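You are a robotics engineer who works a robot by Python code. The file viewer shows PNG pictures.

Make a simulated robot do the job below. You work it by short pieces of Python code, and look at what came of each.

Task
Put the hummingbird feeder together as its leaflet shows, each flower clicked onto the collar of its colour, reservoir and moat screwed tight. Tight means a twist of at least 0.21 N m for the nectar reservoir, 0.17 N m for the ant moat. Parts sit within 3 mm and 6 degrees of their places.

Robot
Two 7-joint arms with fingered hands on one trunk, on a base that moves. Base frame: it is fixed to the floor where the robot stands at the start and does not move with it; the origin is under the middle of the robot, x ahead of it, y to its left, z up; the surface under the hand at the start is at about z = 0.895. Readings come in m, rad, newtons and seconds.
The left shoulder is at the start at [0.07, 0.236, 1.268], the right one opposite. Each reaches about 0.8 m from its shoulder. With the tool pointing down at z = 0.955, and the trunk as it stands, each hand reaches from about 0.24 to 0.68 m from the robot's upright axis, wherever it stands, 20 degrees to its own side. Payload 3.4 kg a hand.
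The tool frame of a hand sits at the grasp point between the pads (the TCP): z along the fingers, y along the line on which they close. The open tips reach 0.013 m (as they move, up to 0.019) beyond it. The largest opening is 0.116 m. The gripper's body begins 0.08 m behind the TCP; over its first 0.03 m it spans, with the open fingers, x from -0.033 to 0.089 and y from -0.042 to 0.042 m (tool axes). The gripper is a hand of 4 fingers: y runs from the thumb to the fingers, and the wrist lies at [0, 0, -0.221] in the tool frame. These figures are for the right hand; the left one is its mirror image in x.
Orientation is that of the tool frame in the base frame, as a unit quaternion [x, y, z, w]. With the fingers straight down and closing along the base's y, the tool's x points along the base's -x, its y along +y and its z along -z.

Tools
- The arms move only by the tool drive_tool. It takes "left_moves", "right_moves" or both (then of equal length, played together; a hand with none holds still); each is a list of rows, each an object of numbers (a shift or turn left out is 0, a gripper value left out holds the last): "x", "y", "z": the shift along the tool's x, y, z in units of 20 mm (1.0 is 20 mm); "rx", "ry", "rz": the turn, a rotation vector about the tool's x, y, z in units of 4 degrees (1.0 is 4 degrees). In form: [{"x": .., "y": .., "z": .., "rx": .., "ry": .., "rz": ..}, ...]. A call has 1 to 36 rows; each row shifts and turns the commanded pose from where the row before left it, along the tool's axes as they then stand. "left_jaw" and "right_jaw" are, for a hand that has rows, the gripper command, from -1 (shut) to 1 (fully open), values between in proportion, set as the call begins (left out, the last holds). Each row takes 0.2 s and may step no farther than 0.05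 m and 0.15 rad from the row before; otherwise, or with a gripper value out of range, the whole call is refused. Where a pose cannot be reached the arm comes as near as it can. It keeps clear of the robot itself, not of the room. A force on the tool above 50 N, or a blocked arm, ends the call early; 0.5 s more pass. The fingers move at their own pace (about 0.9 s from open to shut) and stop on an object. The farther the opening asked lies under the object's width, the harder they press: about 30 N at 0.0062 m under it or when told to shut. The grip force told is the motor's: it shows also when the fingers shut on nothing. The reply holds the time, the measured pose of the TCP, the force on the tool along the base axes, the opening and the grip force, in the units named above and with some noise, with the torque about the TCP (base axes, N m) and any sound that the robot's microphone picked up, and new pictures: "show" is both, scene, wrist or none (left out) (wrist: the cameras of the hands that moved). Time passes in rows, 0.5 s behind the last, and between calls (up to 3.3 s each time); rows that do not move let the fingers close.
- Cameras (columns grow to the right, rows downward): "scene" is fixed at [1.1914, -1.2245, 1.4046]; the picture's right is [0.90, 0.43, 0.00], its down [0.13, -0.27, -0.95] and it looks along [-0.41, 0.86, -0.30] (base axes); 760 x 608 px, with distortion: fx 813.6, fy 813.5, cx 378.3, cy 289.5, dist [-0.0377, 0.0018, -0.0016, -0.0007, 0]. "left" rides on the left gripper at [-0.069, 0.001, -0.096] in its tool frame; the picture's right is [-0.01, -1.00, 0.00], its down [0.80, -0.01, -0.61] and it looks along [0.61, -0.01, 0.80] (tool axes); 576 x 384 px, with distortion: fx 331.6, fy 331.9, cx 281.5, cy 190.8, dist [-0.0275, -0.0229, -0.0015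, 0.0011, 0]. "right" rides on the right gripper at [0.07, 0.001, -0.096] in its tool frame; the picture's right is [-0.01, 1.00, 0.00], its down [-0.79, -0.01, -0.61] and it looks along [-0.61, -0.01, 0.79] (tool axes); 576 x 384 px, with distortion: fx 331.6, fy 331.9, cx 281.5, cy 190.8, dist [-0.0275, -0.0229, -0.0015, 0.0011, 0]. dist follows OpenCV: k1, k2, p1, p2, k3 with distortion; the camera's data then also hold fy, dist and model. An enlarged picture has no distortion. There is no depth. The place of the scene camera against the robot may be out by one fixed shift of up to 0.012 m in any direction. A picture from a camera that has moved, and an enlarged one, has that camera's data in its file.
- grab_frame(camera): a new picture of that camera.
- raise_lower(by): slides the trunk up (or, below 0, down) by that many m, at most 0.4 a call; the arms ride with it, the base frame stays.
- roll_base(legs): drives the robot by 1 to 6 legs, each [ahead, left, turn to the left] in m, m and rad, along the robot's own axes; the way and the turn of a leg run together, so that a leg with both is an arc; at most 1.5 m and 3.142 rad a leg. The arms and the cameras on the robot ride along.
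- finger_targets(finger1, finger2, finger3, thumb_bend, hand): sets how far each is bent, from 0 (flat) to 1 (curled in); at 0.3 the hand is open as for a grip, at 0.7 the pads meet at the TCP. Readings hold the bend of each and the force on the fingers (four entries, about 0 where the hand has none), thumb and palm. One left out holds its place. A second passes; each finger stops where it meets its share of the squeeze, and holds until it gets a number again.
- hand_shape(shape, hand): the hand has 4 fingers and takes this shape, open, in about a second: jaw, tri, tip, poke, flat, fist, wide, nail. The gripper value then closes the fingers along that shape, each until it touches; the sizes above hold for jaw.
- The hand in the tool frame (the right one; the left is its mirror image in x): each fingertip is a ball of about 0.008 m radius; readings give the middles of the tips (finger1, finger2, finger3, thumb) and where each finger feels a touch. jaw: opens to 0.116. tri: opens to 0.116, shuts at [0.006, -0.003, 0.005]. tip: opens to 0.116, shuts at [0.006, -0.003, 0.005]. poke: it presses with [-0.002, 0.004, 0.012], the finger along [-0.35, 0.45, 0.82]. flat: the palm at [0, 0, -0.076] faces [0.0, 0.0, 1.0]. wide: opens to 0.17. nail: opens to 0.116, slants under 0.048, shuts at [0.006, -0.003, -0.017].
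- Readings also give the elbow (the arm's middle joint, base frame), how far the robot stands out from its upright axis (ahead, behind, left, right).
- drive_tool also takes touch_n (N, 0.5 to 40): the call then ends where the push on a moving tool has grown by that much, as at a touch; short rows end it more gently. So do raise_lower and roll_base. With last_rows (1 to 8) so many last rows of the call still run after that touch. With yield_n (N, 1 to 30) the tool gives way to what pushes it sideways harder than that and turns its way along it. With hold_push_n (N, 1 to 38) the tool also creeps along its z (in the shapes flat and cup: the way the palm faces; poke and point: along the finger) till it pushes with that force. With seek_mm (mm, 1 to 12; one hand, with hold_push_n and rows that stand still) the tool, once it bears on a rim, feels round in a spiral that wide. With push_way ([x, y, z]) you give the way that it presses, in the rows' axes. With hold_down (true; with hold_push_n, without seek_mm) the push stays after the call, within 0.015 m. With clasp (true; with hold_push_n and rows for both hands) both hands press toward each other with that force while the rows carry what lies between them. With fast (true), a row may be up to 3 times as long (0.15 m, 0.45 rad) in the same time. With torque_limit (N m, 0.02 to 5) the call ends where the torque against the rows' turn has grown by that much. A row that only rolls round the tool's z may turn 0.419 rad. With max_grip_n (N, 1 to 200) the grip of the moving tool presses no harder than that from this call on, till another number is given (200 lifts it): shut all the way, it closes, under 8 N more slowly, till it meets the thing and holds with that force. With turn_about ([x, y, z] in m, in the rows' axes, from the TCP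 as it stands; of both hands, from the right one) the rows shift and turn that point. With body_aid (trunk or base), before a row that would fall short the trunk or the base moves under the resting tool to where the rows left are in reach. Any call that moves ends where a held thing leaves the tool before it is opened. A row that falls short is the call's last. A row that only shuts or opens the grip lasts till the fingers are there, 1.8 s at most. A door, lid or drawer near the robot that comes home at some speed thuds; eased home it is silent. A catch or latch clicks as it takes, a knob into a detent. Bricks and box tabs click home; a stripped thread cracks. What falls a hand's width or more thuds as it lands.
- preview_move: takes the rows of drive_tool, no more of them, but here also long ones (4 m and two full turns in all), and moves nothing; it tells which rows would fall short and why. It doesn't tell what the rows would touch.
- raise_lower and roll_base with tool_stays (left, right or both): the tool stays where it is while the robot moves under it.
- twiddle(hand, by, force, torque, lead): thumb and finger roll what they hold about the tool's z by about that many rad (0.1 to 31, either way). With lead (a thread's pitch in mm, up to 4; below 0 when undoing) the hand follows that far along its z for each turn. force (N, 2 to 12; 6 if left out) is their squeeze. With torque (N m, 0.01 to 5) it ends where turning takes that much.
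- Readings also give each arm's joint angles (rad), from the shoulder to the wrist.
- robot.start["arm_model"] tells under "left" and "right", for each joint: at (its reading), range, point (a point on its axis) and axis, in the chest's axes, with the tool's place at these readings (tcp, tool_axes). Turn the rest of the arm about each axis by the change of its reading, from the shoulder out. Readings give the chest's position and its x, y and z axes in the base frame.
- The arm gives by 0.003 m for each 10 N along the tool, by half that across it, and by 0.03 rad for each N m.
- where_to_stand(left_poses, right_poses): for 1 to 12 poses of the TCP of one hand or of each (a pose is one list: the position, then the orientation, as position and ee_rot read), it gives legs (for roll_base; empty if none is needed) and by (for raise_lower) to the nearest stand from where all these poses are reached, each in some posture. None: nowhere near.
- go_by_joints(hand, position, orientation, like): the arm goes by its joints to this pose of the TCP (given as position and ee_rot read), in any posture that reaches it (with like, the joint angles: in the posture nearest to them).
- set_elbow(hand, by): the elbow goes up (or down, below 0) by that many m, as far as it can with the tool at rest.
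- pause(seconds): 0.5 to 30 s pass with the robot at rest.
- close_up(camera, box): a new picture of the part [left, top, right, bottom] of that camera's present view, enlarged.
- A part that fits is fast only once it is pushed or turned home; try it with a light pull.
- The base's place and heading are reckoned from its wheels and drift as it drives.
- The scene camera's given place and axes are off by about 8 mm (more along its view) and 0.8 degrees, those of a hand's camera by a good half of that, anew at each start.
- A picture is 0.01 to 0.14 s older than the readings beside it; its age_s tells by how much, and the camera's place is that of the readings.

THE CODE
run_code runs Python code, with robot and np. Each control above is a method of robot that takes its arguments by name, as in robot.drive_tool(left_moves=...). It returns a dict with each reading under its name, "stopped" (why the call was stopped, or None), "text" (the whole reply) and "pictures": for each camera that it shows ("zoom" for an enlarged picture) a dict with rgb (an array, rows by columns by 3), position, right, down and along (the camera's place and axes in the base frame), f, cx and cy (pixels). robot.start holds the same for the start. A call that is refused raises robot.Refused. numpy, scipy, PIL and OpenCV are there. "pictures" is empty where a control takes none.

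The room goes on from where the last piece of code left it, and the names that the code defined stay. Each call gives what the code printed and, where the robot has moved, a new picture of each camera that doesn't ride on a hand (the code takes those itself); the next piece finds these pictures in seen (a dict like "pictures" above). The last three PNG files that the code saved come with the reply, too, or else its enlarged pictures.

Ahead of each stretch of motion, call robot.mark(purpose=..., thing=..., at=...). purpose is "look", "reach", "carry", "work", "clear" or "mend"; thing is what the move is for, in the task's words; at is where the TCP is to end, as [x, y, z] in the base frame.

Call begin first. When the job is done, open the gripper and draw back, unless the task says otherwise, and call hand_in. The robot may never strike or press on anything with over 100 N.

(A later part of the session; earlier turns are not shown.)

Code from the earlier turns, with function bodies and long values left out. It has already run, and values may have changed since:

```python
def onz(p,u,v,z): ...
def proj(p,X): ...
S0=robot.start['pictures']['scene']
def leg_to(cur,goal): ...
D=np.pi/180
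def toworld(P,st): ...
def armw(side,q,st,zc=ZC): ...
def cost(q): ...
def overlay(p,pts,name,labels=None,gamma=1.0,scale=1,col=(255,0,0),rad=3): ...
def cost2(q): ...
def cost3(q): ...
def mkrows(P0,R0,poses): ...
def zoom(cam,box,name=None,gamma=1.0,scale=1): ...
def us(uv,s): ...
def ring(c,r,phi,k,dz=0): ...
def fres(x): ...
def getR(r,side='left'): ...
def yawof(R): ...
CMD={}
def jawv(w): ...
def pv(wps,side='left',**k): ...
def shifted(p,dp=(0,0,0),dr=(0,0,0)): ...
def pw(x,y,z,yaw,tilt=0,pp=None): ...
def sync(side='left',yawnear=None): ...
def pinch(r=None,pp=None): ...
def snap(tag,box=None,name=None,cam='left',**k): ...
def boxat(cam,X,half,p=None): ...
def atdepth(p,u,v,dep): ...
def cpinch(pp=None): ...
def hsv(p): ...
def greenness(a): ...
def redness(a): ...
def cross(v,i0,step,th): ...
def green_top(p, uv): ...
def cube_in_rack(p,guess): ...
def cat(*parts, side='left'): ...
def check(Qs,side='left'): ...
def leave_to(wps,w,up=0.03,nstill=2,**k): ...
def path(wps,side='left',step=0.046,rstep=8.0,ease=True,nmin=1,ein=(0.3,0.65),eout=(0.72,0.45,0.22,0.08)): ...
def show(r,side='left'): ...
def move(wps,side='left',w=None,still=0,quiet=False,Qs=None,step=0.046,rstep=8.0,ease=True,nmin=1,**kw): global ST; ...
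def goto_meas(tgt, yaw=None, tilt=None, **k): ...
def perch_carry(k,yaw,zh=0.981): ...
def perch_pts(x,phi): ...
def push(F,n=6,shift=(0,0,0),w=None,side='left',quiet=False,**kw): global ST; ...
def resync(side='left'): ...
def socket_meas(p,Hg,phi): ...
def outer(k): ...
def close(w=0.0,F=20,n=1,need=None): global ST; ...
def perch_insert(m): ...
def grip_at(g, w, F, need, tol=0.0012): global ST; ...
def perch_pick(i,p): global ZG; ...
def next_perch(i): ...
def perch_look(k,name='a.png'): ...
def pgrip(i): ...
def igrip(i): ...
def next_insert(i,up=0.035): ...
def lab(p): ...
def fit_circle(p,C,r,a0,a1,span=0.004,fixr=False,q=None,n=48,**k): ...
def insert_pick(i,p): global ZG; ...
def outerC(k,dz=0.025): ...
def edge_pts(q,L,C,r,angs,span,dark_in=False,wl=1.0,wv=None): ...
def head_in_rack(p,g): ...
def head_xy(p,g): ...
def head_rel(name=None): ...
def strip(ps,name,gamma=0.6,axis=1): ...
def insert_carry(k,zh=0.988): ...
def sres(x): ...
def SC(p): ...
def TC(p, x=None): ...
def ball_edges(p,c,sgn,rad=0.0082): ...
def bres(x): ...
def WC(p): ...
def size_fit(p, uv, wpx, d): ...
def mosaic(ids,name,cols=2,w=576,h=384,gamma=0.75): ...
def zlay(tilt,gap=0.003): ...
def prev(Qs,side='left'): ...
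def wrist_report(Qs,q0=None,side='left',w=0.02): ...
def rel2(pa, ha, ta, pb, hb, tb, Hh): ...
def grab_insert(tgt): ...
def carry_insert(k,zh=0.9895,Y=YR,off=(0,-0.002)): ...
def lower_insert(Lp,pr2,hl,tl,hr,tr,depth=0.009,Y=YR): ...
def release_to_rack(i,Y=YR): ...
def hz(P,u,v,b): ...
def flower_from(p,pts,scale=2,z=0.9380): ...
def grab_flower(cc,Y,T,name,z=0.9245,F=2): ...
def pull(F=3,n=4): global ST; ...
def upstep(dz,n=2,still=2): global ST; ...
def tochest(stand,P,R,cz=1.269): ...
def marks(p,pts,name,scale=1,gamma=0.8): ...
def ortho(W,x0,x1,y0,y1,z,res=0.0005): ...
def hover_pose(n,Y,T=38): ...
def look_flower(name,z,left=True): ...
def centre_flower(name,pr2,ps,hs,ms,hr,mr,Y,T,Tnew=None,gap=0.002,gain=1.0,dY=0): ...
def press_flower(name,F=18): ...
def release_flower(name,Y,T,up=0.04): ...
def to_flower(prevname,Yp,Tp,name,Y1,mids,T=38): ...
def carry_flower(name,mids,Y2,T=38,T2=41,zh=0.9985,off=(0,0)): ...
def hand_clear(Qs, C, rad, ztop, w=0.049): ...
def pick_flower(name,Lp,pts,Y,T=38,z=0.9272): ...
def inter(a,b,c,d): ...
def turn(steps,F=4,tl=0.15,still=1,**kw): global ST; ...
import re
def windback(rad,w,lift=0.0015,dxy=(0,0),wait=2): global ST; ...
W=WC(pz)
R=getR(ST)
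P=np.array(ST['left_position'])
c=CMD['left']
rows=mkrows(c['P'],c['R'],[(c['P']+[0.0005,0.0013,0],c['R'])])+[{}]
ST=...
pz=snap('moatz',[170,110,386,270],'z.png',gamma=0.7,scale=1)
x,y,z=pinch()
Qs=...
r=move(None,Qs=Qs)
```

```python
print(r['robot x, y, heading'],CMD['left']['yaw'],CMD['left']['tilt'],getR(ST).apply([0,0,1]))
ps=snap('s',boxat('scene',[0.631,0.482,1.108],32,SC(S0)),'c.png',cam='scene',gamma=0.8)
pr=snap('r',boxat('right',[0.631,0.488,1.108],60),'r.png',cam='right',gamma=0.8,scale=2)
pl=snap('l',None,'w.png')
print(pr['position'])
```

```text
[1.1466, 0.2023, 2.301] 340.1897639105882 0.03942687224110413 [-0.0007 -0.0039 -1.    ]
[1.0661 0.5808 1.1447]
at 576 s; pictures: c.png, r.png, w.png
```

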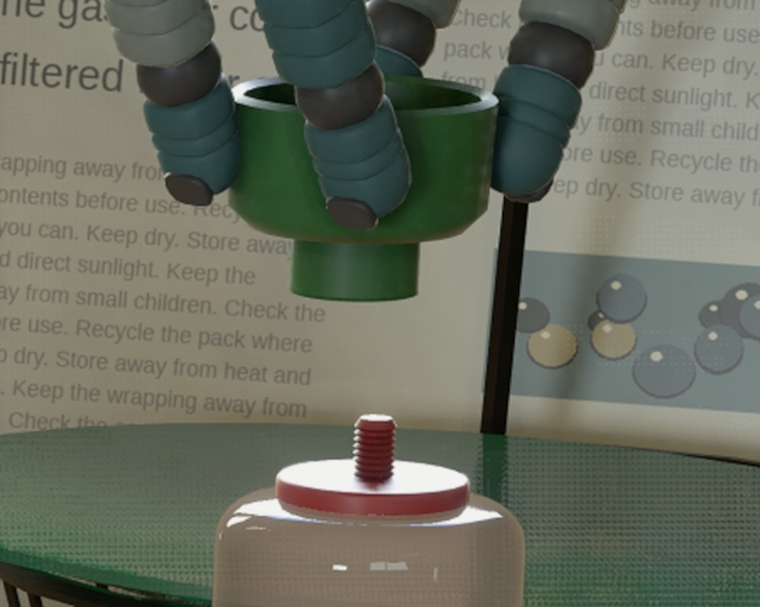

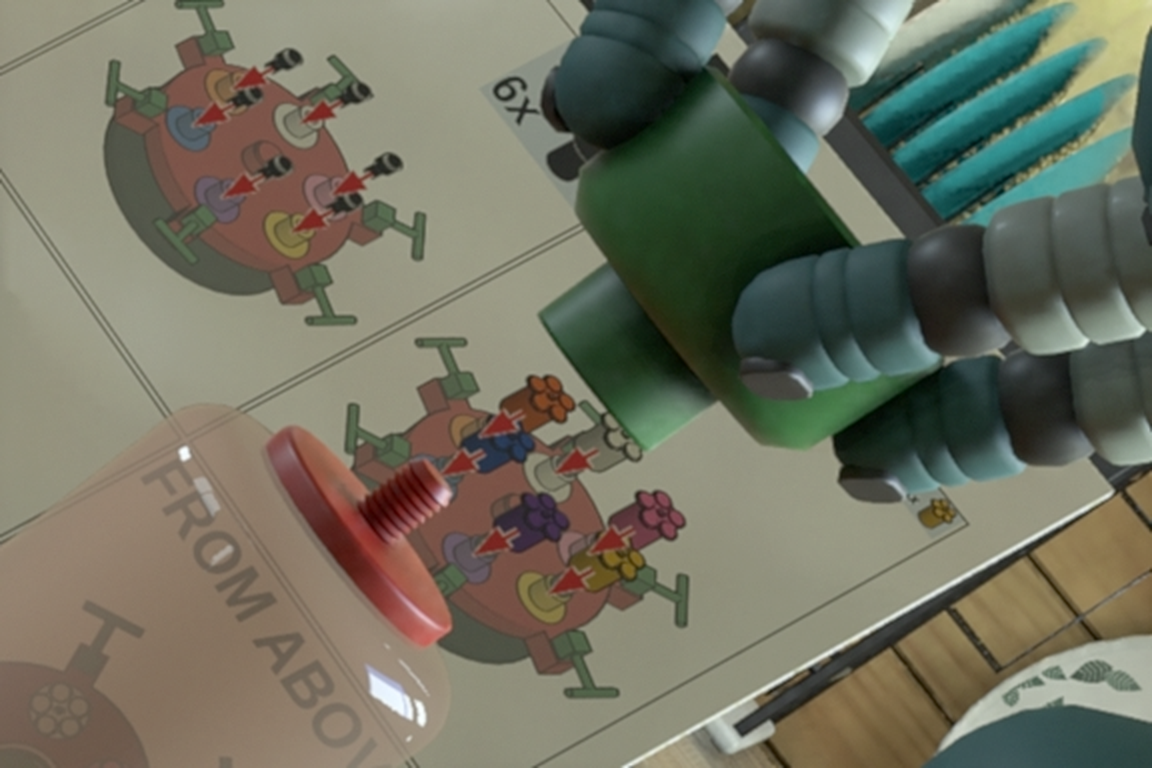

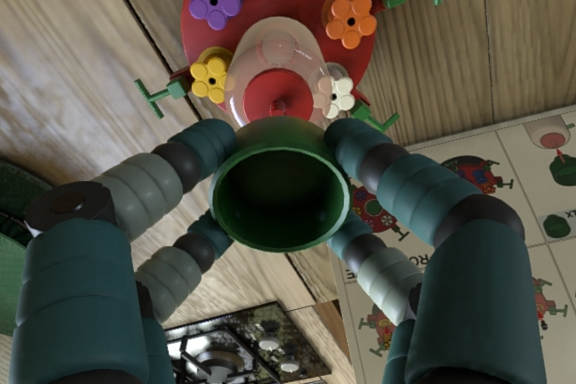

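```python
Hs=np.array([0.6315,0.488,1.088])
off=rel2(SC(ps),(376,418),(353.5,291),pr,(436/2,478/2),(593/2,382/2),Hs); print('hub-stud mm',off*1000)
top=rel2(SC(ps),(353.5,291),(365,95),pr,(593/2,382/2),((712+940)/4,(68+372)/4),Hs+off); print('rim-hub mm',top*1000)
cap=rel2(SC(ps),(376,418),(373,478),pr,(436/2,478/2),((297+447)/4,(428+628)/4),Hs); print('cap-stud',cap*1000)
print(proj(SC(ps),[Hs,Hs+[0,0,0.06]]), 2*proj(pr,[Hs,Hs+[0,0,0.06]]))
ps2=snap('s',boxat('scene',[0.629,0.482,1.128],20,SC(S0)),'c.png',cam='scene',gamma=0.6)
pl=snap('l',[220,60,340,140],'w.png',gamma=0.8,scale=2)
```

```text
hub-stud mm [-5.8071  1.0706 23.462 ]
rim-hub mm [ 0.2441  1.3116 36.1298]
cap-stud [ -0.1927   0.1725 -11.2293]
[[388.7958 404.6559]
 [402.095   85.1877]] [[448.6826 475.6877]
 [828.372  192.8348]]
at 576 s; pictures: c.png, w.png
```

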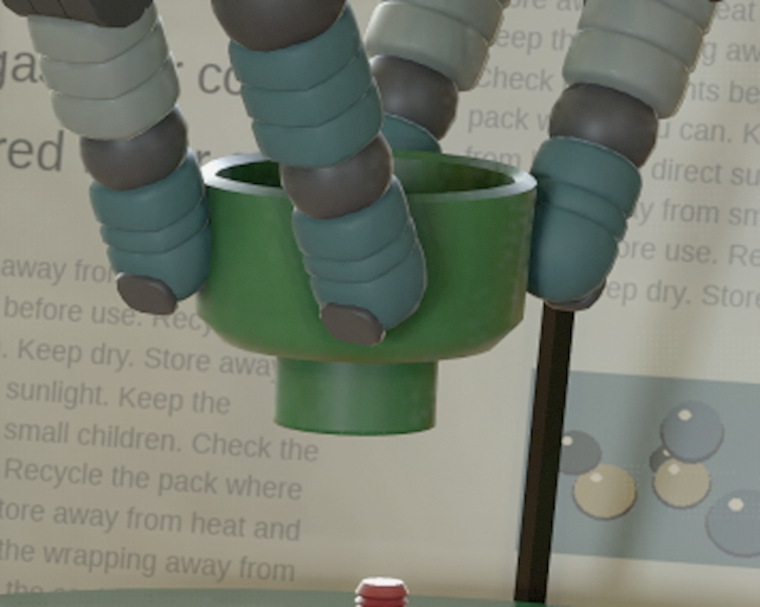

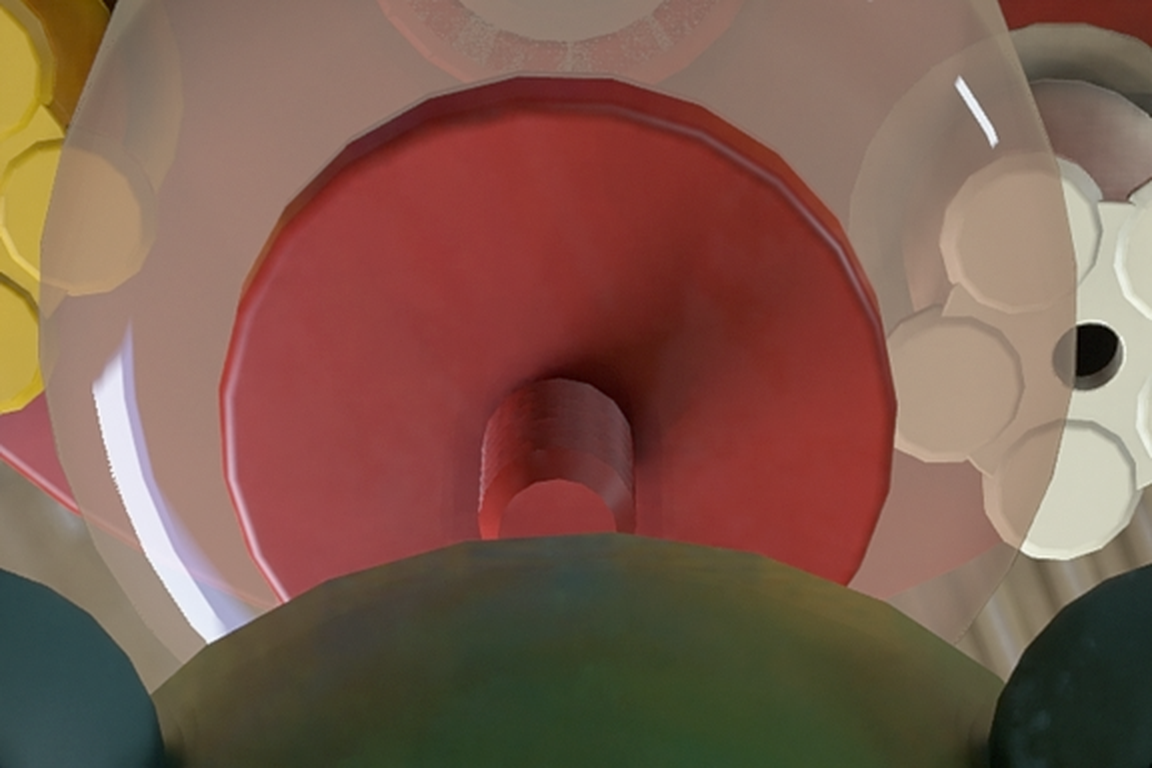

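```python
print('wrist est',onz(WC(pl),558/2,532/2,pinch()[2]-0.0255-0.0235)-pinch())
x,y,z=pinch(); T=np.array([x,y,z])-off+[0,0,0.003]; print(T)
robot.mark(purpose='carry',thing='ant moat',at=[float(T[0]),float(T[1]),float(T[2])])
Qs=path([pw(T[0],T[1],T[2]+0.008,340),pw(*T,340)],step=0.008); check(Qs)
r=move(None,Qs=Qs,still=1)
ps=snap('s',boxat('scene',[0.630,0.482,1.092],16,SC(S0)),'c.png',cam='scene',gamma=0.7)
pr=snap('r',boxat('right',[0.631,0.488,1.092],30),'r.png',cam='right',gamma=0.8,scale=2)
```

```text
wrist est [ 0.0055 -0.001  -0.049 ]
[0.6325 0.4877 1.1176]
t 577.5 stop: None | pinch [0.6325 0.4898 1.1167] F [-0.9, 0.4, -0.5] w 0.0295 g 4.5 q [1.559, 0.576, -1.328, 1.306, -1.648, 1.799, 2.782] {}
   err mm [-0.   2.1 -0.9] deg [-0.43  0.19 -0.04] rows 8 elbow [0.6682, 0.1927, 1.2784]
at 578 s; pictures: scene, c.png, r.png
```

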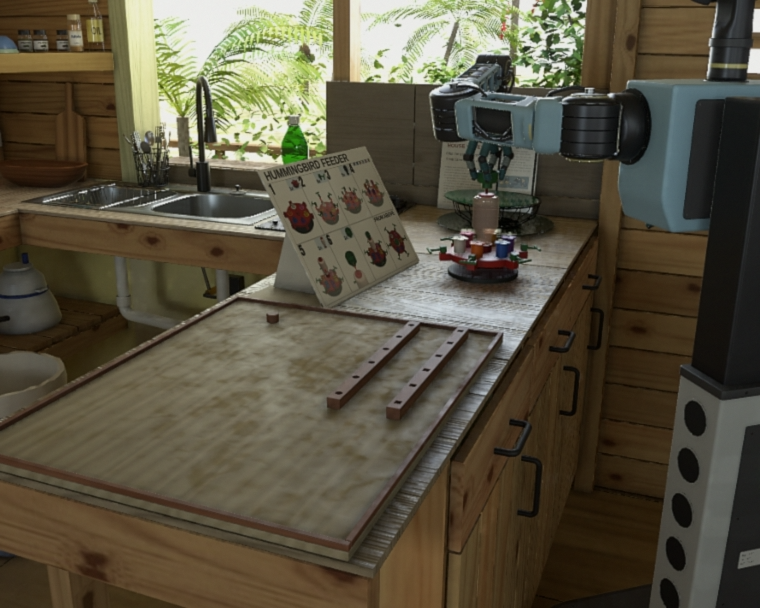

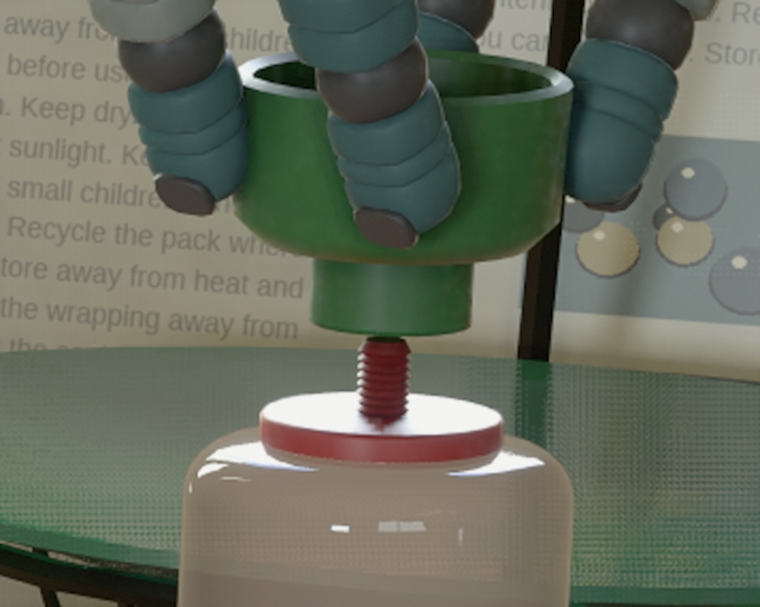

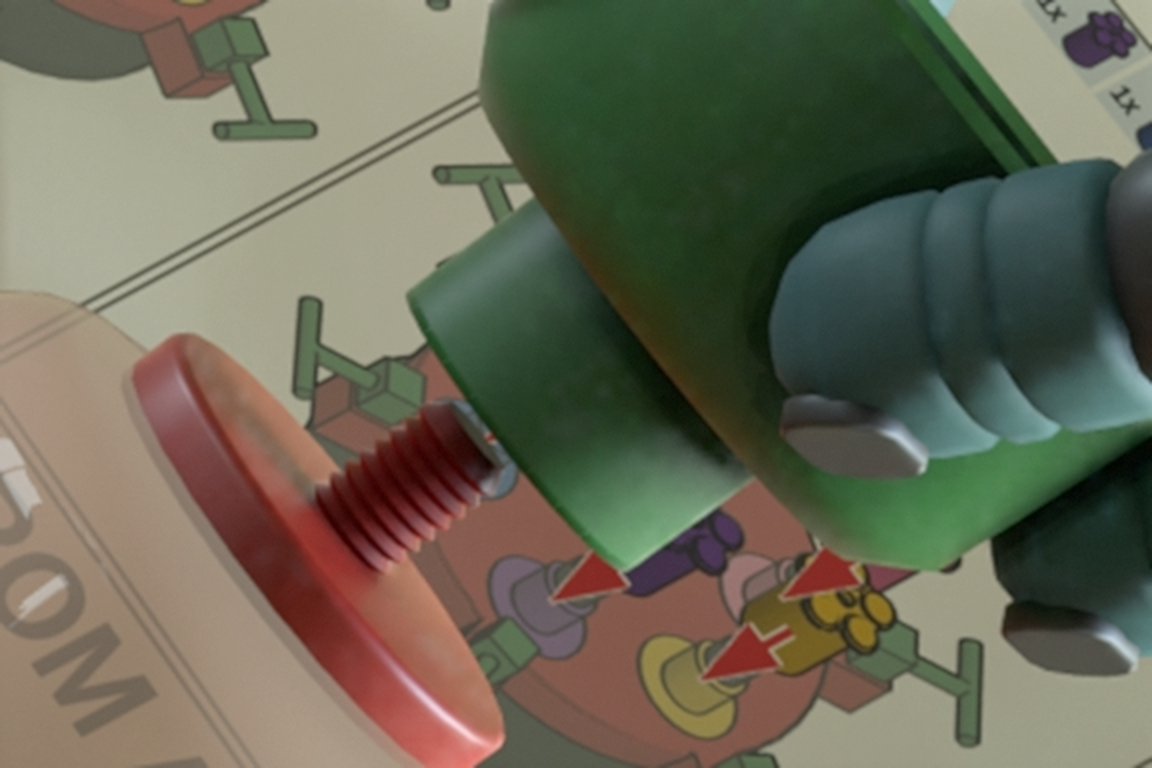

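```python
off=rel2(SC(ps),(385.5,341),(391,324),pr,(474/2,434/2),((408+623)/4,(294+574)/4),Hs); print('hub-stud mm',off*1000, pinch()-off)
```

```text
hub-stud mm [0.1595 1.7582 2.2526] [0.6323 0.488  1.1144]
at 578 s; pictures: none, as the robot has not moved
```

```python
sync('left',340); c=CMD['left']; d=np.array([0.6323,0.488,1.1156])-pinch()
rows=mkrows(c['P'],c['R'],[(c['P']+d,c['R'])])+[{}]
r=robot.drive_tool(left_moves=rows); ST=r; c['P']=c['P']+d; show(r)
e=np.array([0.6323,0.488])-pinch()[:2]; print(e*1000)
r=push(3,n=6,shift=(*(e if np.linalg.norm(e)>0.0005 else (0,0)),0))
print(r['left_finger forces'],r['left_wrist_torque'])
ps=snap('s',boxat('scene',[0.630,0.482,1.092],16,SC(S0)),'c.png',cam='scene',gamma=0.7)
pr=snap('r',boxat('right',[0.631,0.488,1.092],30),'r.png',cam='right',gamma=0.8,scale=1)
```

```text
t 578.2 stop: None | pinch [0.6305 0.4873 1.1165] F [0.2, -0.1, -0.1] w 0.0295 g 4.1 q [1.557, 0.583, -1.328, 1.312, -1.648, 1.798, 2.782] {}
[1.8168 0.7376]
t 580.0 stop: None | pinch [0.6337 0.4877 1.1115] F [-0.3, -0.7, 0.6] w 0.0293 g 3.9 q [1.548, 0.583, -1.332, 1.321, -1.651, 1.791, 2.789] {'left_mean force': [-0.28, 0.11, 0.66]}
   moved mm [ 3.2  0.4 -5. ]
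[4.5, 5.1, 5.6, 0.0, 5.5, 0.0] [0.01, 0.01, -0.04]
at 580 s; pictures: scene, c.png, r.png
```

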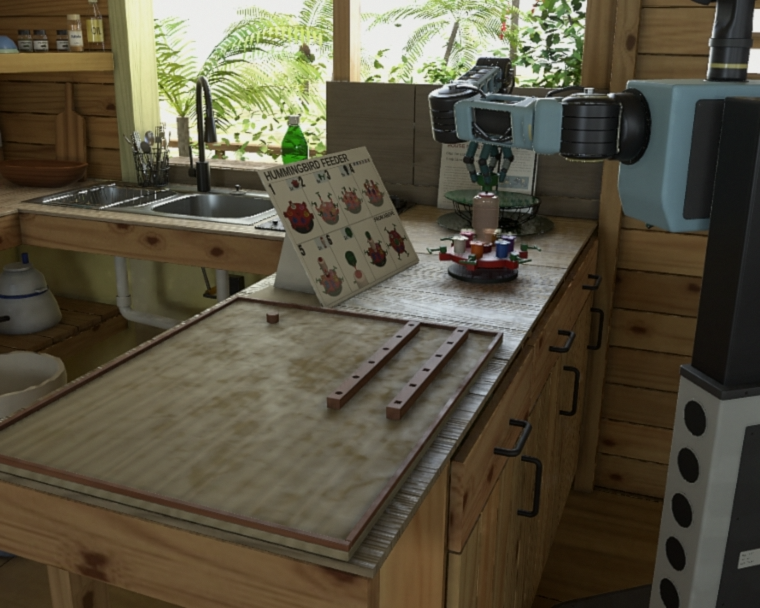

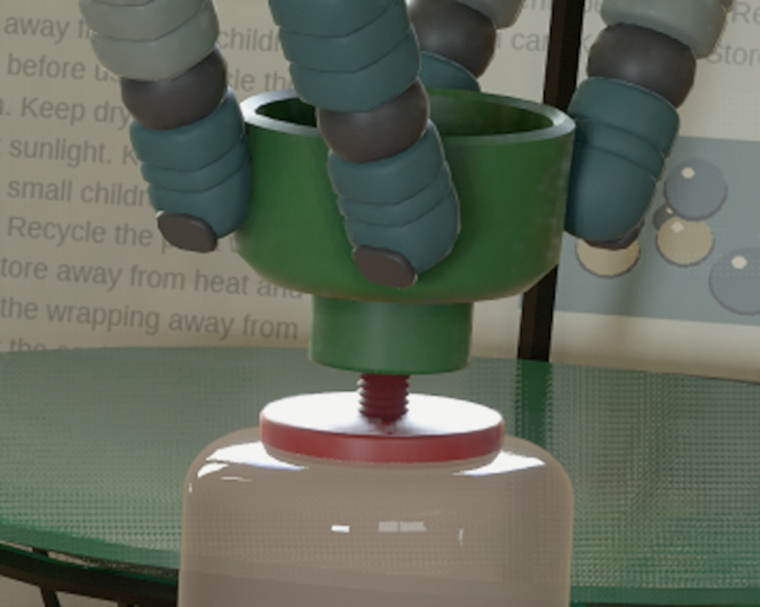

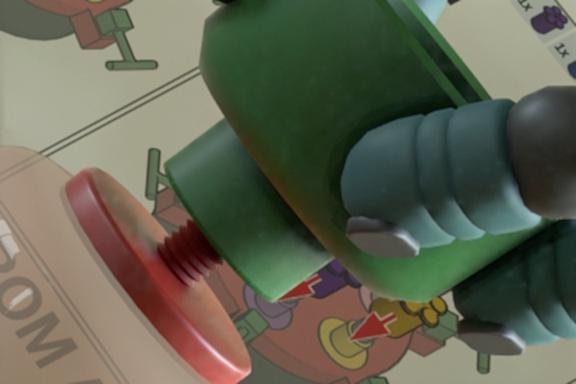

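```python
robot.mark(purpose='work',thing='ant moat',at=[0.6325,0.488,1.115])
r=push(3,n=4,shift=(-0.0011,0,0))
print(r['left_finger forces'],r['left_wrist_torque'])
ps=snap('s',boxat('scene',[0.630,0.482,1.092],16,SC(S0)),'c.png',cam='scene',gamma=0.7)
pr=snap('r',boxat('right',[0.631,0.488,1.092],30),'r.png',cam='right',gamma=0.8,scale=1)
```

```text
t 581.3 stop: None | pinch [0.6326 0.4897 1.1071] F [-0.4, -1.5, 2.9] w 0.0298 g 4.4 q [1.541, 0.583, -1.333, 1.316, -1.655, 1.782, 2.784] {'left_mean force': [0.0, -0.28, -0.07]}
   moved mm [-1.1  2.  -4.4]
[4.6, 4.9, 5.8, 0.0, 5.9, 0.0] [-0.02, 0.0, -0.03]
at 581 s; pictures: scene, c.png, r.png
```

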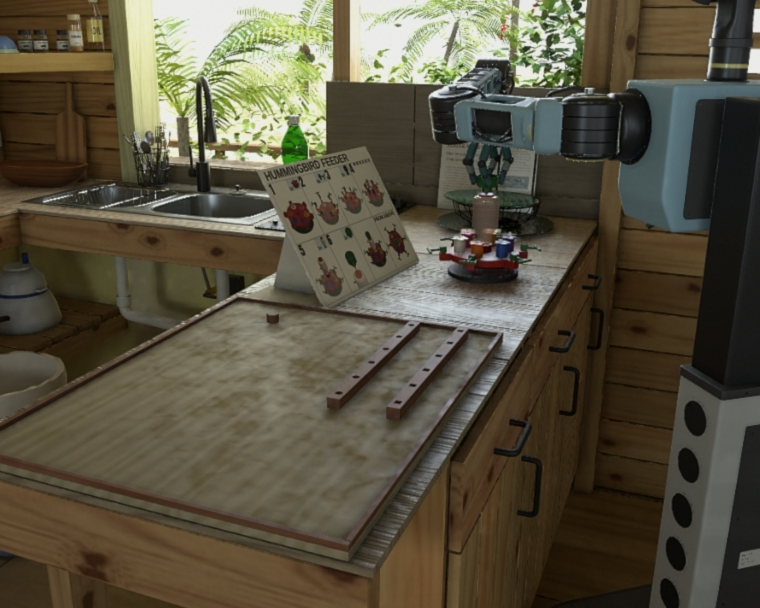

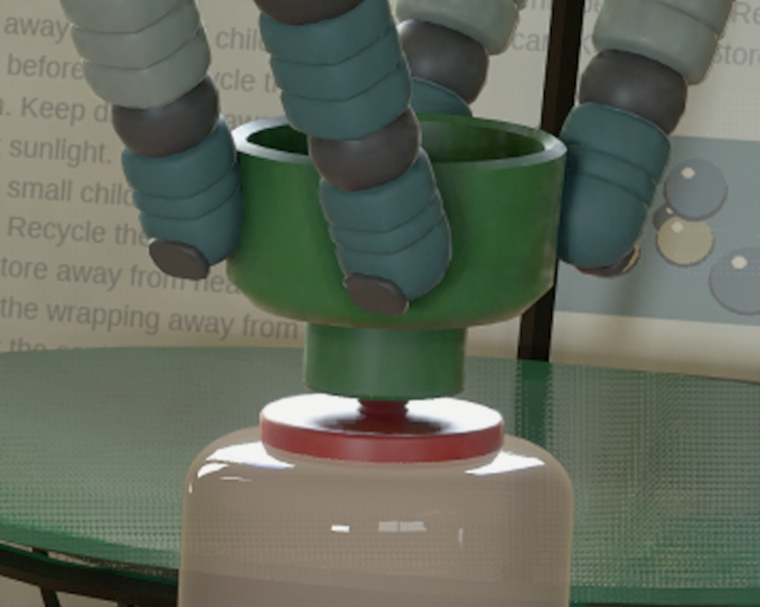

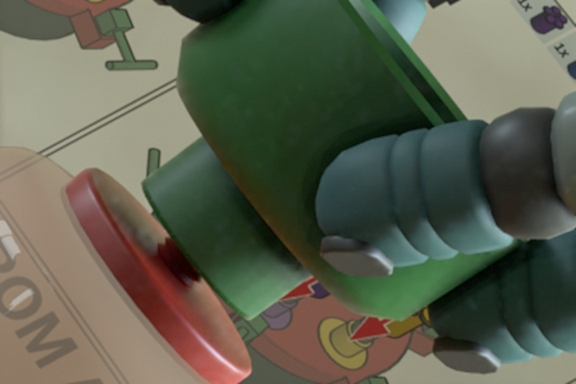

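```python
def turn(steps,F=4,tl=0.15,still=1,shift=None,**kw):
    global ST
    y0=CMD['left']['yaw']; z0=pinch()[2]; R0=getR(ST,'left')
    rows=[{'rz':float(s/(4*D))} for s in steps]+[{}]*still
    if shift is not None:
        d=R0.inv().apply([shift[0],shift[1],0])/0.02; rows[0]=dict(rows[0],x=float(d[0]),y=float(d[1]))
    args=dict(left_moves=rows,**kw)
    if F: args['hold_push_n']=F
    if tl: args['torque_limit']=tl
    r=robot.drive_tool(**args); ST=r
    if r['stopped']:
        m=re.search(r'row (\d+)',r['stopped']); done=sum(steps[:int(m.group(1))]) if m else sum(steps)/2
    else: done=sum(steps)
    sync('left',y0-done/D)
    print('t',r['time'],'stop',r['stopped'],'yaw',round(CMD['left']['yaw'],1),'turned',round(y0-CMD['left']['yaw'],1),'pinch',pinch(),'dz mm',round((pinch()[2]-z0)*1000,1))
    print('   F',r['left_contact_force'],'T',r['left_wrist_torque'],'ff',r['left_finger forces'],'heard',r.get('heard'),'allow',r.get("left joints allow a turn about the tool's z of"),'q7',r['left_joint angles'][6])
    return r
sync('left',340)
robot.mark(purpose='work',thing='ant moat',at=[0.6325,0.488,1.111])
r=turn([0.06,0.15,0.25]+[0.33]*14+[0.2,0.08],F=3.5,tl=0.10,shift=(-0.0003,-0.0012))
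ps=snap('s',boxat('scene',[0.630,0.482,1.092],16,SC(S0)),'c.png',cam='scene',gamma=0.7)
pr=snap('r',boxat('right',[0.631,0.488,1.092],30),'r.png',cam='right',gamma=0.8,scale=1)
```

```text
t 585.8 stop None yaw 32.6 turned 307.4 pinch [0.6319 0.4867 1.1064] dz mm -0.7
   F [0.4, 1.7, 1.7] T [0.05, 0.01, 0.04] ff [6.6, 7.1, 6.5, 0.1, 7.0, 0.0] heard None allow [0.349, -5.585] q7 -2.576
at 586 s; pictures: scene, c.png, r.png
```

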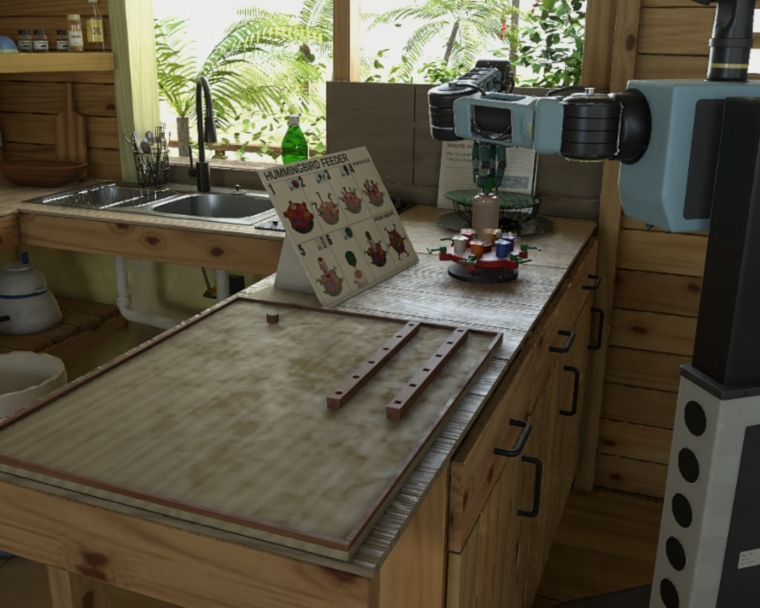

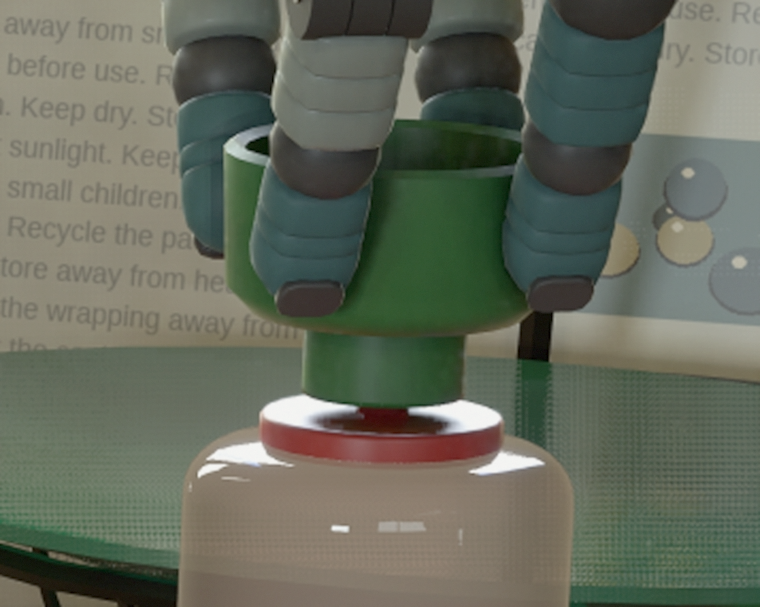

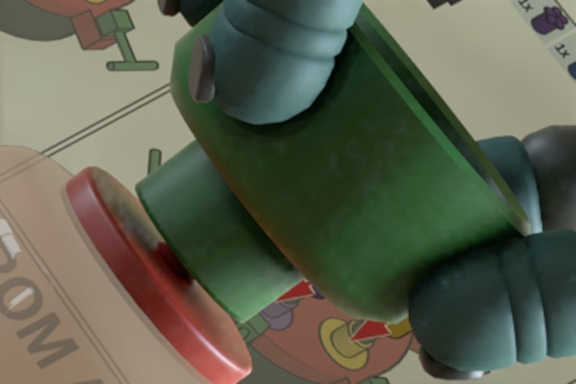

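```python
robot.mark(purpose='work',thing='ant moat',at=[0.6322,0.488,1.110])
r=windback(5.35,0.046,lift=0.001)
ps=snap('s',boxat('scene',[0.630,0.482,1.092],16,SC(S0)),'c0.png',cam='scene',gamma=0.7)
r=close(0.0,F=9,n=1)
print(r['left_wrist_torque'])
r=turn([0.12,0.25]+[0.33]*9+[0.25]*7+[0.15,0.08],F=4,tl=0.10)
ps=snap('s',boxat('scene',[0.630,0.482,1.092],16,SC(S0)),'c.png',cam='scene',gamma=0.7)
pr=snap('r',boxat('right',[0.631,0.488,1.092],30),'r.png',cam='right',gamma=0.8,scale=1)
```

```text
t 590.6 stop: None | pinch [0.6319 0.4868 1.1067] F [0.1, -0.7, 0.5] w 0.0463 g 0.1 q [1.494, 0.578, -1.26, 1.323, -1.705, 1.817, 2.772] {}
   yaw 339.5 T [0.03, 0.01, 0.01] allow [5.76, -0.175] [0.0, 0.0, 0.0, 0.0, 0.0, 0.0]
t 592.1 stop: None | pinch [0.6319 0.4863 1.1066] F [0.6, 0.5, -0.6] w 0.0326 g 6.8 q [1.494, 0.581, -1.26, 1.328, -1.705, 1.817, 2.77] {'left_mean force': [0.03, 0.34, 0.03]}
   tips [[-0.0183, 0.023, 0.0047], [0.0191, 0.0246, 0.0048], [0.0191, -0.024, 0.0038], [-0.0178, -0.0232, 0.0038]] [4.7, 6.5, 5.2, 0.0, 5.1, 0.0]
[0.03, -0.01, -0.06]
t 596.9 stop None yaw 34.2 turned 305.3 pinch [0.6321 0.4876 1.1043] dz mm -2.3
   F [0.7, 1.7, 3.5] T [0.08, 0.06, 0.05] ff [7.2, 10.2, 7.3, 0.1, 9.5, 0.0] heard None allow [0.349, -5.585] q7 -2.552
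at 597 s; pictures: scene, c0.png, c.png, r.png
```

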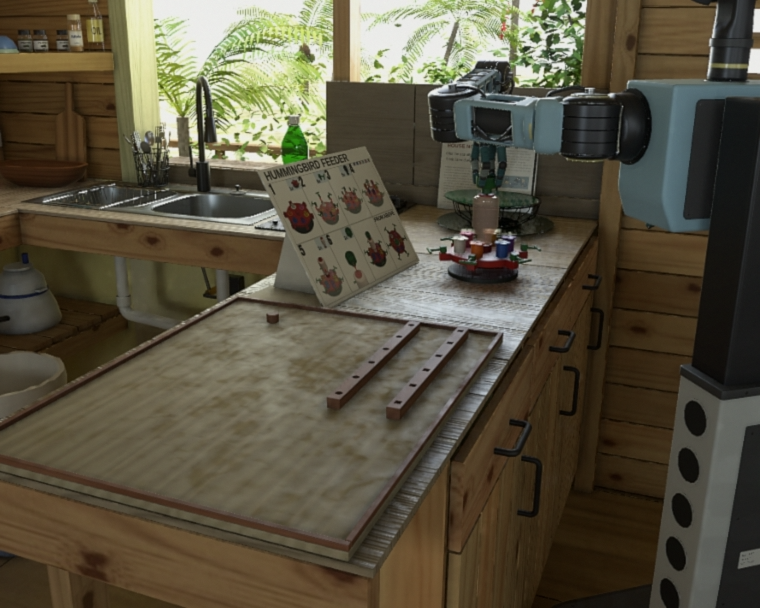

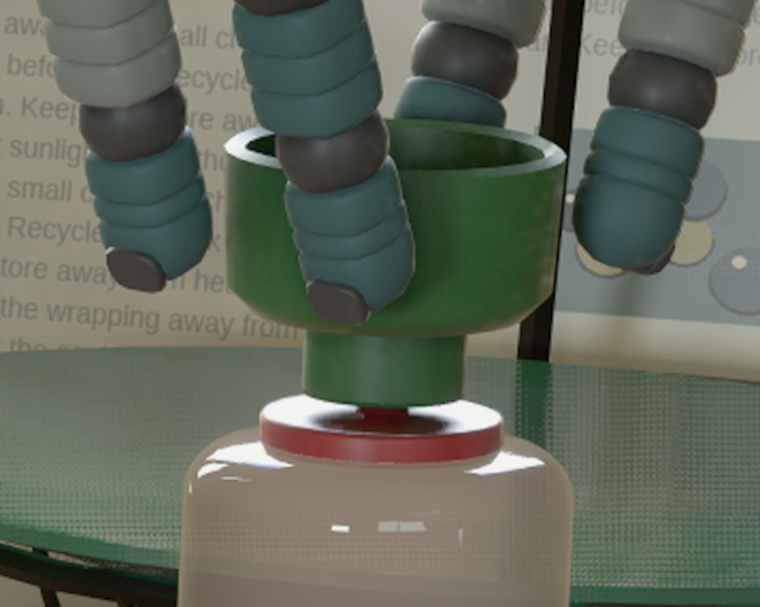

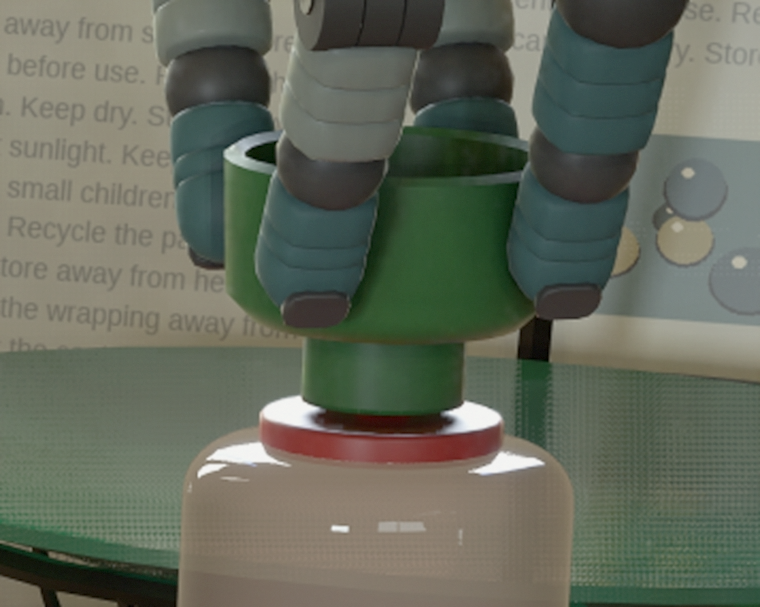

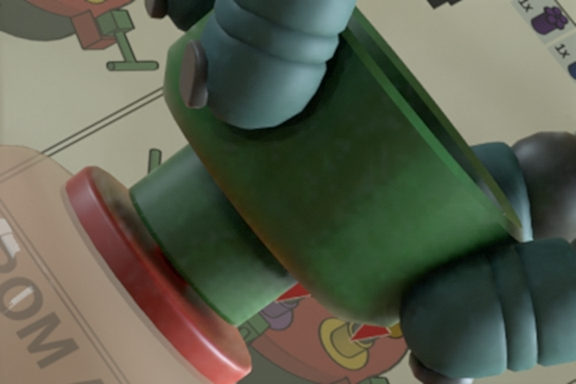

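```python
robot.mark(purpose='work',thing='ant moat',at=[0.6322,0.488,1.109])
r=windback(5.35,0.046,lift=0.002)
r=close(0.0,F=6,n=1)
print(r['left_wrist_torque'])
r=turn([0.12,0.25]+[0.3]*8+[0.17]*14+[0.12,0.06],F=4,tl=0.09)
ps=snap('s',boxat('scene',[0.630,0.482,1.092],16,SC(S0)),'c.png',cam='scene',gamma=0.7)
pr=snap('r',boxat('right',[0.631,0.488,1.085],24),'r.png',cam='right',gamma=0.8,scale=2)
```

```text
t 601.6 stop: None | pinch [0.6318 0.4865 1.1049] F [0.2, 0.2, 0.2] w 0.0461 g 0.0 q [1.463, 0.574, -1.218, 1.325, -1.735, 1.834, 2.791] {}
   yaw 340.9 T [0.02, -0.02, -0.02] allow [5.76, -0.175] [0.0, 0.0, 0.0, 0.0, 0.0, 0.0]
t 603.1 stop: None | pinch [0.6318 0.487  1.1044] F [1.4, -0.7, 0.8] w 0.0287 g 5.7 q [1.463, 0.572, -1.218, 1.321, -1.735, 1.833, 2.787] {'left_mean force': [0.18, 0.02, -0.01]}
   tips [[-0.0199, 0.0239, 0.0038], [0.0195, 0.0236, 0.0043], [0.0192, -0.0221, 0.0048], [-0.0195, -0.0214, 0.0042]] [5.2, 5.2, 4.3, 0.1, 5.5, 0.0]
[-0.03, 0.02, 0.01]
t 609.0 stop None yaw 35.4 turned 305.5 pinch [0.6327 0.4872 1.1024] dz mm -2.0
   F [0.0, -0.8, 4.6] T [-0.06, -0.03, 0.02] ff [5.4, 5.5, 5.5, 0.1, 6.3, 0.0] heard None allow [0.349, -5.585] q7 -2.531
at 609 s; pictures: scene, c.png, r.png
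```

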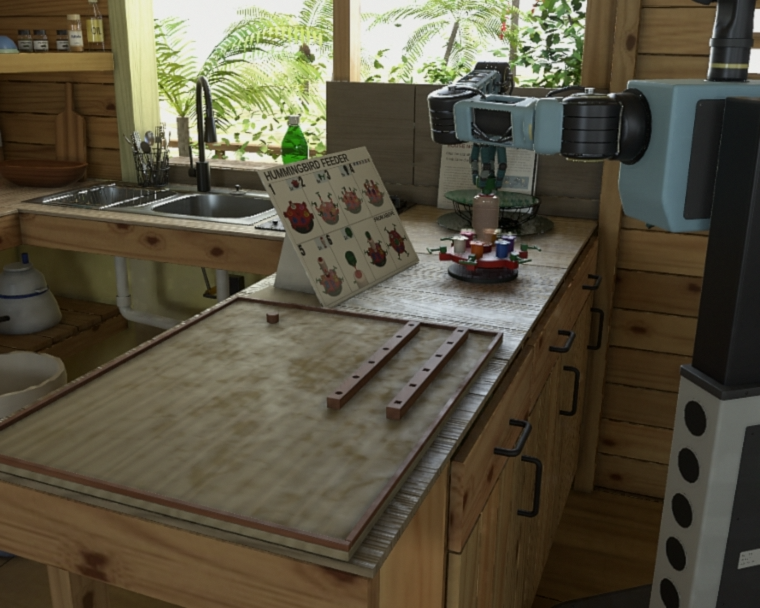

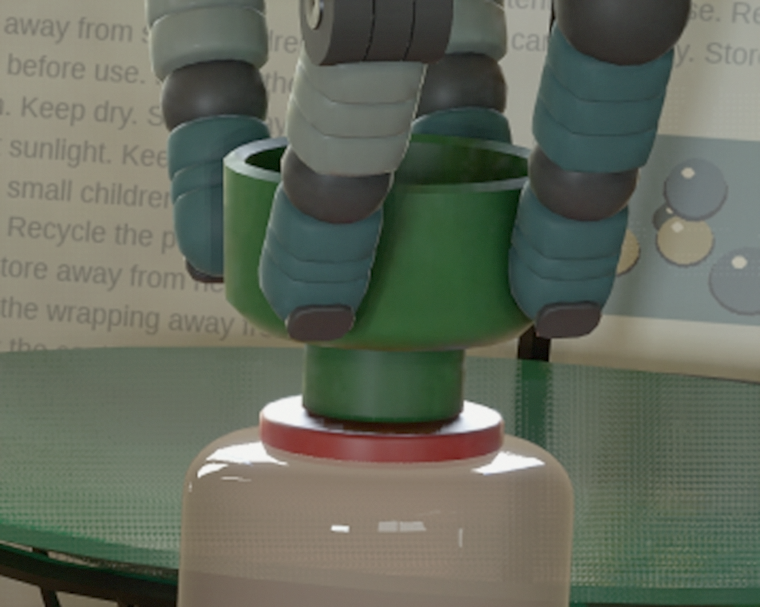

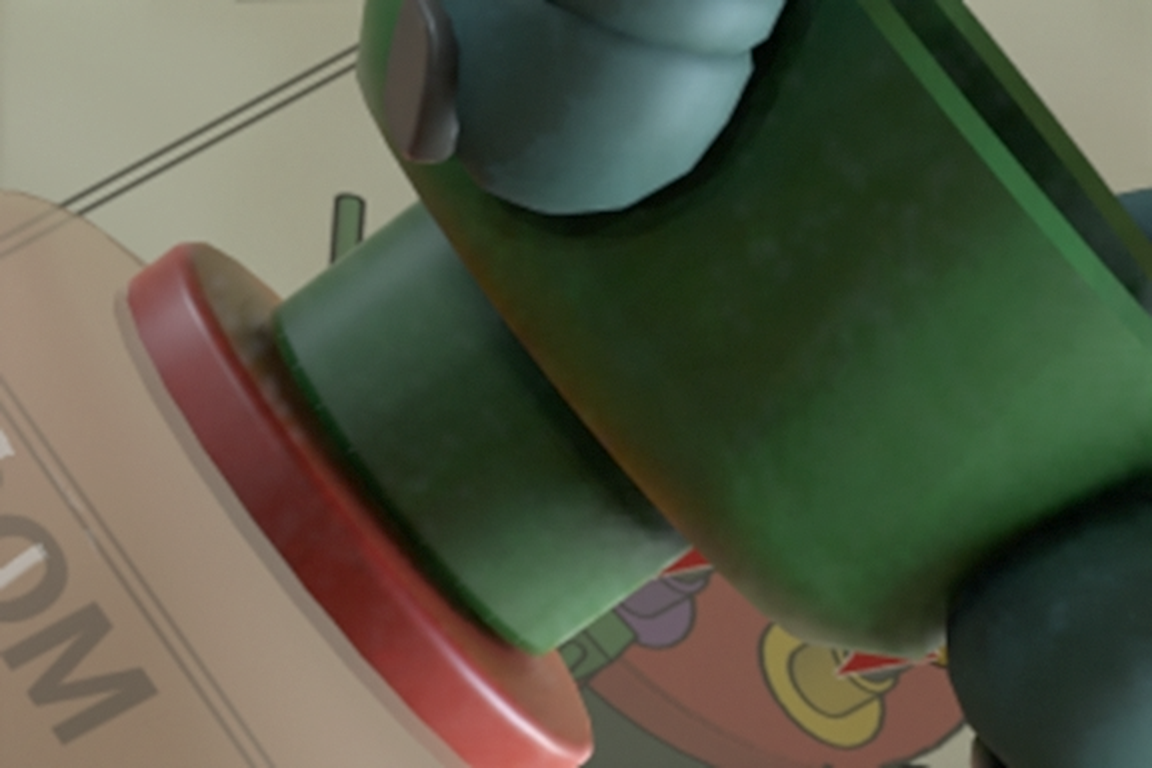

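```python
robot.mark(purpose='work',thing='ant moat',at=[0.6322,0.488,1.108])
r=windback(4.4,0.046,lift=0.003)
r=close(0.0,F=8,n=1)
print(r['left_wrist_torque'])
r=turn([0.08]+[0.16]*8+[0.075]*26,F=4,tl=0.09,still=0)
ps=snap('s',boxat('scene',[0.630,0.482,1.092],16,SC(S0)),'c.png',cam='scene',gamma=0.7)
pr=snap('r',boxat('right',[0.631,0.488,1.085],24),'r.png',cam='right',gamma=0.8,scale=1)
```

```text
t 613.3 stop: None | pinch [0.6319 0.4871 1.1038] F [-0.1, -0.4, 0.0] w 0.0464 g 0.0 q [1.47, 0.576, -1.234, 1.326, -1.726, 1.824, 1.864] {}
   yaw 287.6 T [0.02, -0.01, 0.01] allow [4.712, -1.222] [0.0, 0.1, 0.0, 0.0, 0.1, 0.1]
t 615.0 stop: None | pinch [0.6318 0.487  1.1036] F [-0.2, 0.0, 0.4] w 0.0289 g 5.8 q [1.47, 0.578, -1.234, 1.326, -1.726, 1.824, 1.861] {'left_mean force': [-0.43, -0.14, -0.01]}
   tips [[-0.02, 0.0228, 0.0036], [0.0194, 0.0231, 0.0039], [0.0187, -0.023, 0.0051], [-0.0184, -0.0213, 0.0055]] [5.8, 5.8, 5.0, 0.1, 6.1, 0.0]
[-0.01, 0.0, 0.02]
t 620.9 stop stopped in row 27 (left hand): the torque grew by the amount asked; the commanded pose is now the measured one yaw 138.8 turned 148.8 pinch [0.6314 0.4875 1.1021] dz mm -1.5
   F [0.3, 1.7, -0.2] T [-0.01, 0.03, -0.13] ff [7.7, 6.3, 7.8, 0.1, 8.0, 0.0] heard None allow [2.269, -3.665] q7 -0.726
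at 621 s; pictures: scene, c.png, r.png
```

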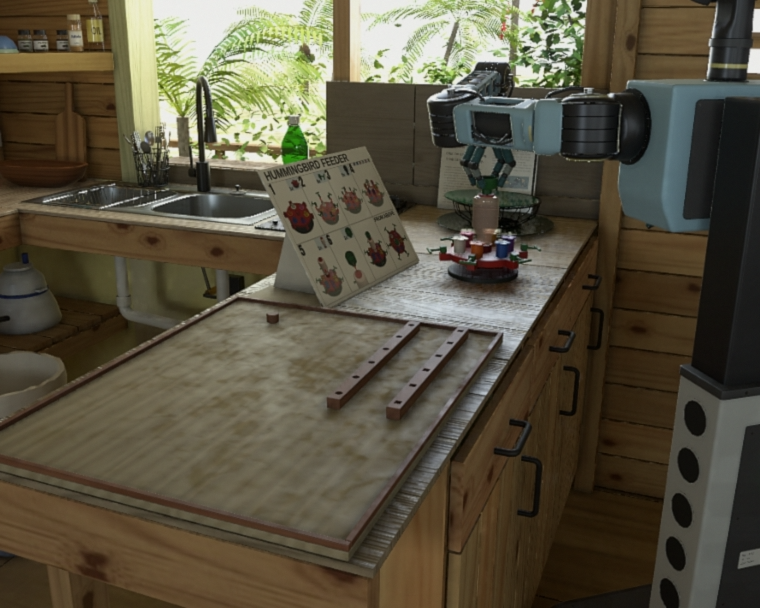

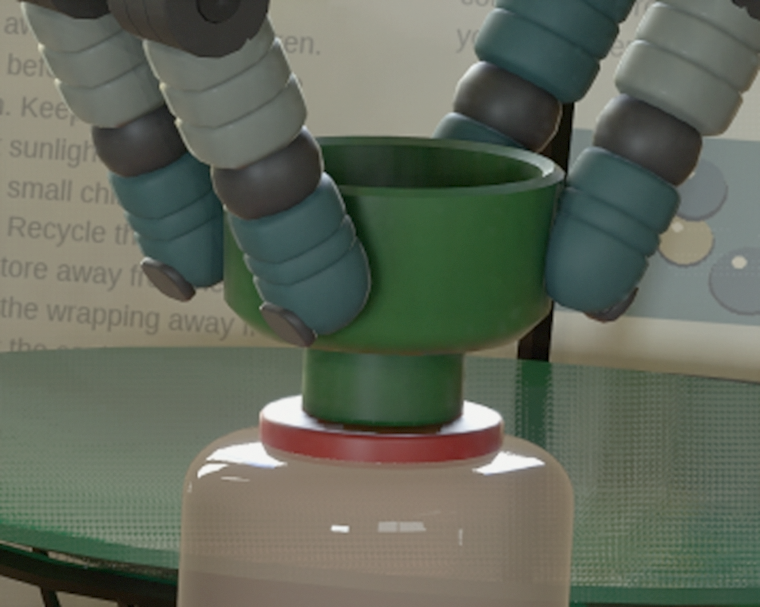

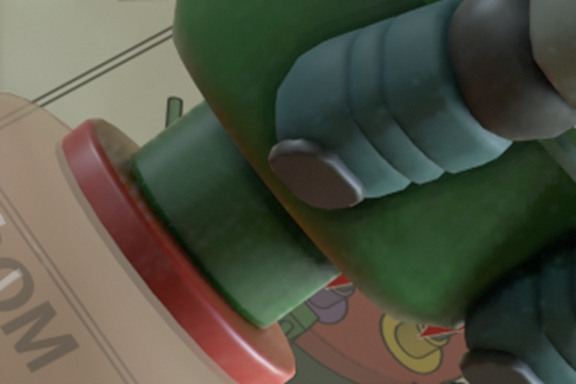

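```python
robot.mark(purpose='work',thing='ant moat',at=[0.6314,0.4875,1.107])
step=0.036; hist=[]
for i in range(8):
    r=turn([step/2,step/2],F=5,tl=None,still=0)
    tz=r['left_wrist_torque'][2]; hist.append((r['left_joint angles'][6],tz))
    if tz>=0.245 or r.get('heard') or r['stopped']: break
    step=0.03 if tz<0.17 else 0.018
r=robot.pause(seconds=0.5); ST=r; print(hist,r['left_wrist_torque'],r['left_contact_force'],r['left_joint angles'][6],r.get('heard'))
ps=snap('s',boxat('scene',[0.631,0.482,0.968],27,SC(S0)),'c.png',cam='scene',gamma=0.8)
```

```text
t 621.9 stop None yaw 137.3 turned 1.5 pinch [0.6311 0.489  1.1018] dz mm -0.3
   F [-0.5, 2.1, 4.3] T [0.06, 0.01, 0.07] ff [7.8, 8.1, 7.4, 0.0, 9.5, 0.0] heard None allow [2.094, -3.84] q7 -0.754
t 622.9 stop None yaw 135.4 turned 1.9 pinch [0.6312 0.4891 1.1019] dz mm 0.1
   F [-0.4, 1.6, 3.9] T [0.03, -0.01, 0.2] ff [7.4, 8.6, 6.9, 0.0, 9.9, 0.1] heard None allow [2.094, -3.84] q7 -0.785
t 623.9 stop None yaw 134.7 turned 0.7 pinch [0.6311 0.4892 1.1018] dz mm -0.1
   F [-0.3, 0.7, 5.3] T [0.01, 0.0, 0.18] ff [7.2, 9.0, 7.1, 0.1, 9.6, 0.1] heard None allow [2.094, -3.84] q7 -0.798
t 624.9 stop None yaw 133.6 turned 1.1 pinch [0.6312 0.4891 1.1019] dz mm 0.1
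   F [-0.7, 1.9, 4.0] T [0.06, 0.02, 0.22] ff [7.6, 8.8, 6.8, 0.0, 10.1, 0.1] heard None allow [2.094, -3.84] q7 -0.819
t 625.9 stop None yaw 132.6 turned 1.0 pinch [0.6312 0.4891 1.1018] dz mm -0.1
   F [-1.3, 1.4, 6.0] T [0.01, 0.03, 0.24] ff [7.7, 8.9, 7.0, 0.0, 10.2, 0.1] heard None allow [2.094, -3.84] q7 -0.836
t 626.9 stop None yaw 131.5 turned 1.1 pinch [0.6312 0.4891 1.1015] dz mm -0.3
   F [-1.1, 1.6, 5.6] T [-0.04, 0.01, 0.22] ff [7.7, 9.4, 7.1, 0.0, 10.9, 0.1] heard None allow [2.094, -3.84] q7 -0.855
t 627.9 stop None yaw 130.8 turned 0.7 pinch [0.6312 0.4891 1.1015] dz mm -0.0
   F [-0.1, 2.7, 5.5] T [-0.02, 0.02, 0.22] ff [7.9, 9.3, 7.3, 0.0, 10.8, 0.1] heard None allow [2.094, -3.84] q7 -0.867
t 628.9 stop None yaw 129.6 turned 1.2 pinch [0.6311 0.4892 1.1016] dz mm 0.1
   F [0.3, 0.8, 5.9] T [-0.05, -0.04, 0.24] ff [7.5, 9.9, 7.5, 0.0, 10.1, 0.0] heard None allow [2.094, -3.84] q7 -0.89
[(-0.754, 0.07), (-0.785, 0.2), (-0.798, 0.18), (-0.819, 0.22), (-0.836, 0.24), (-0.855, 0.22), (-0.867, 0.22), (-0.89, 0.24)] [-0.03, 0.04, 0.2] [0.1, 0.8, 6.4] -0.89 None
at 629 s; pictures: scene, c.png
```

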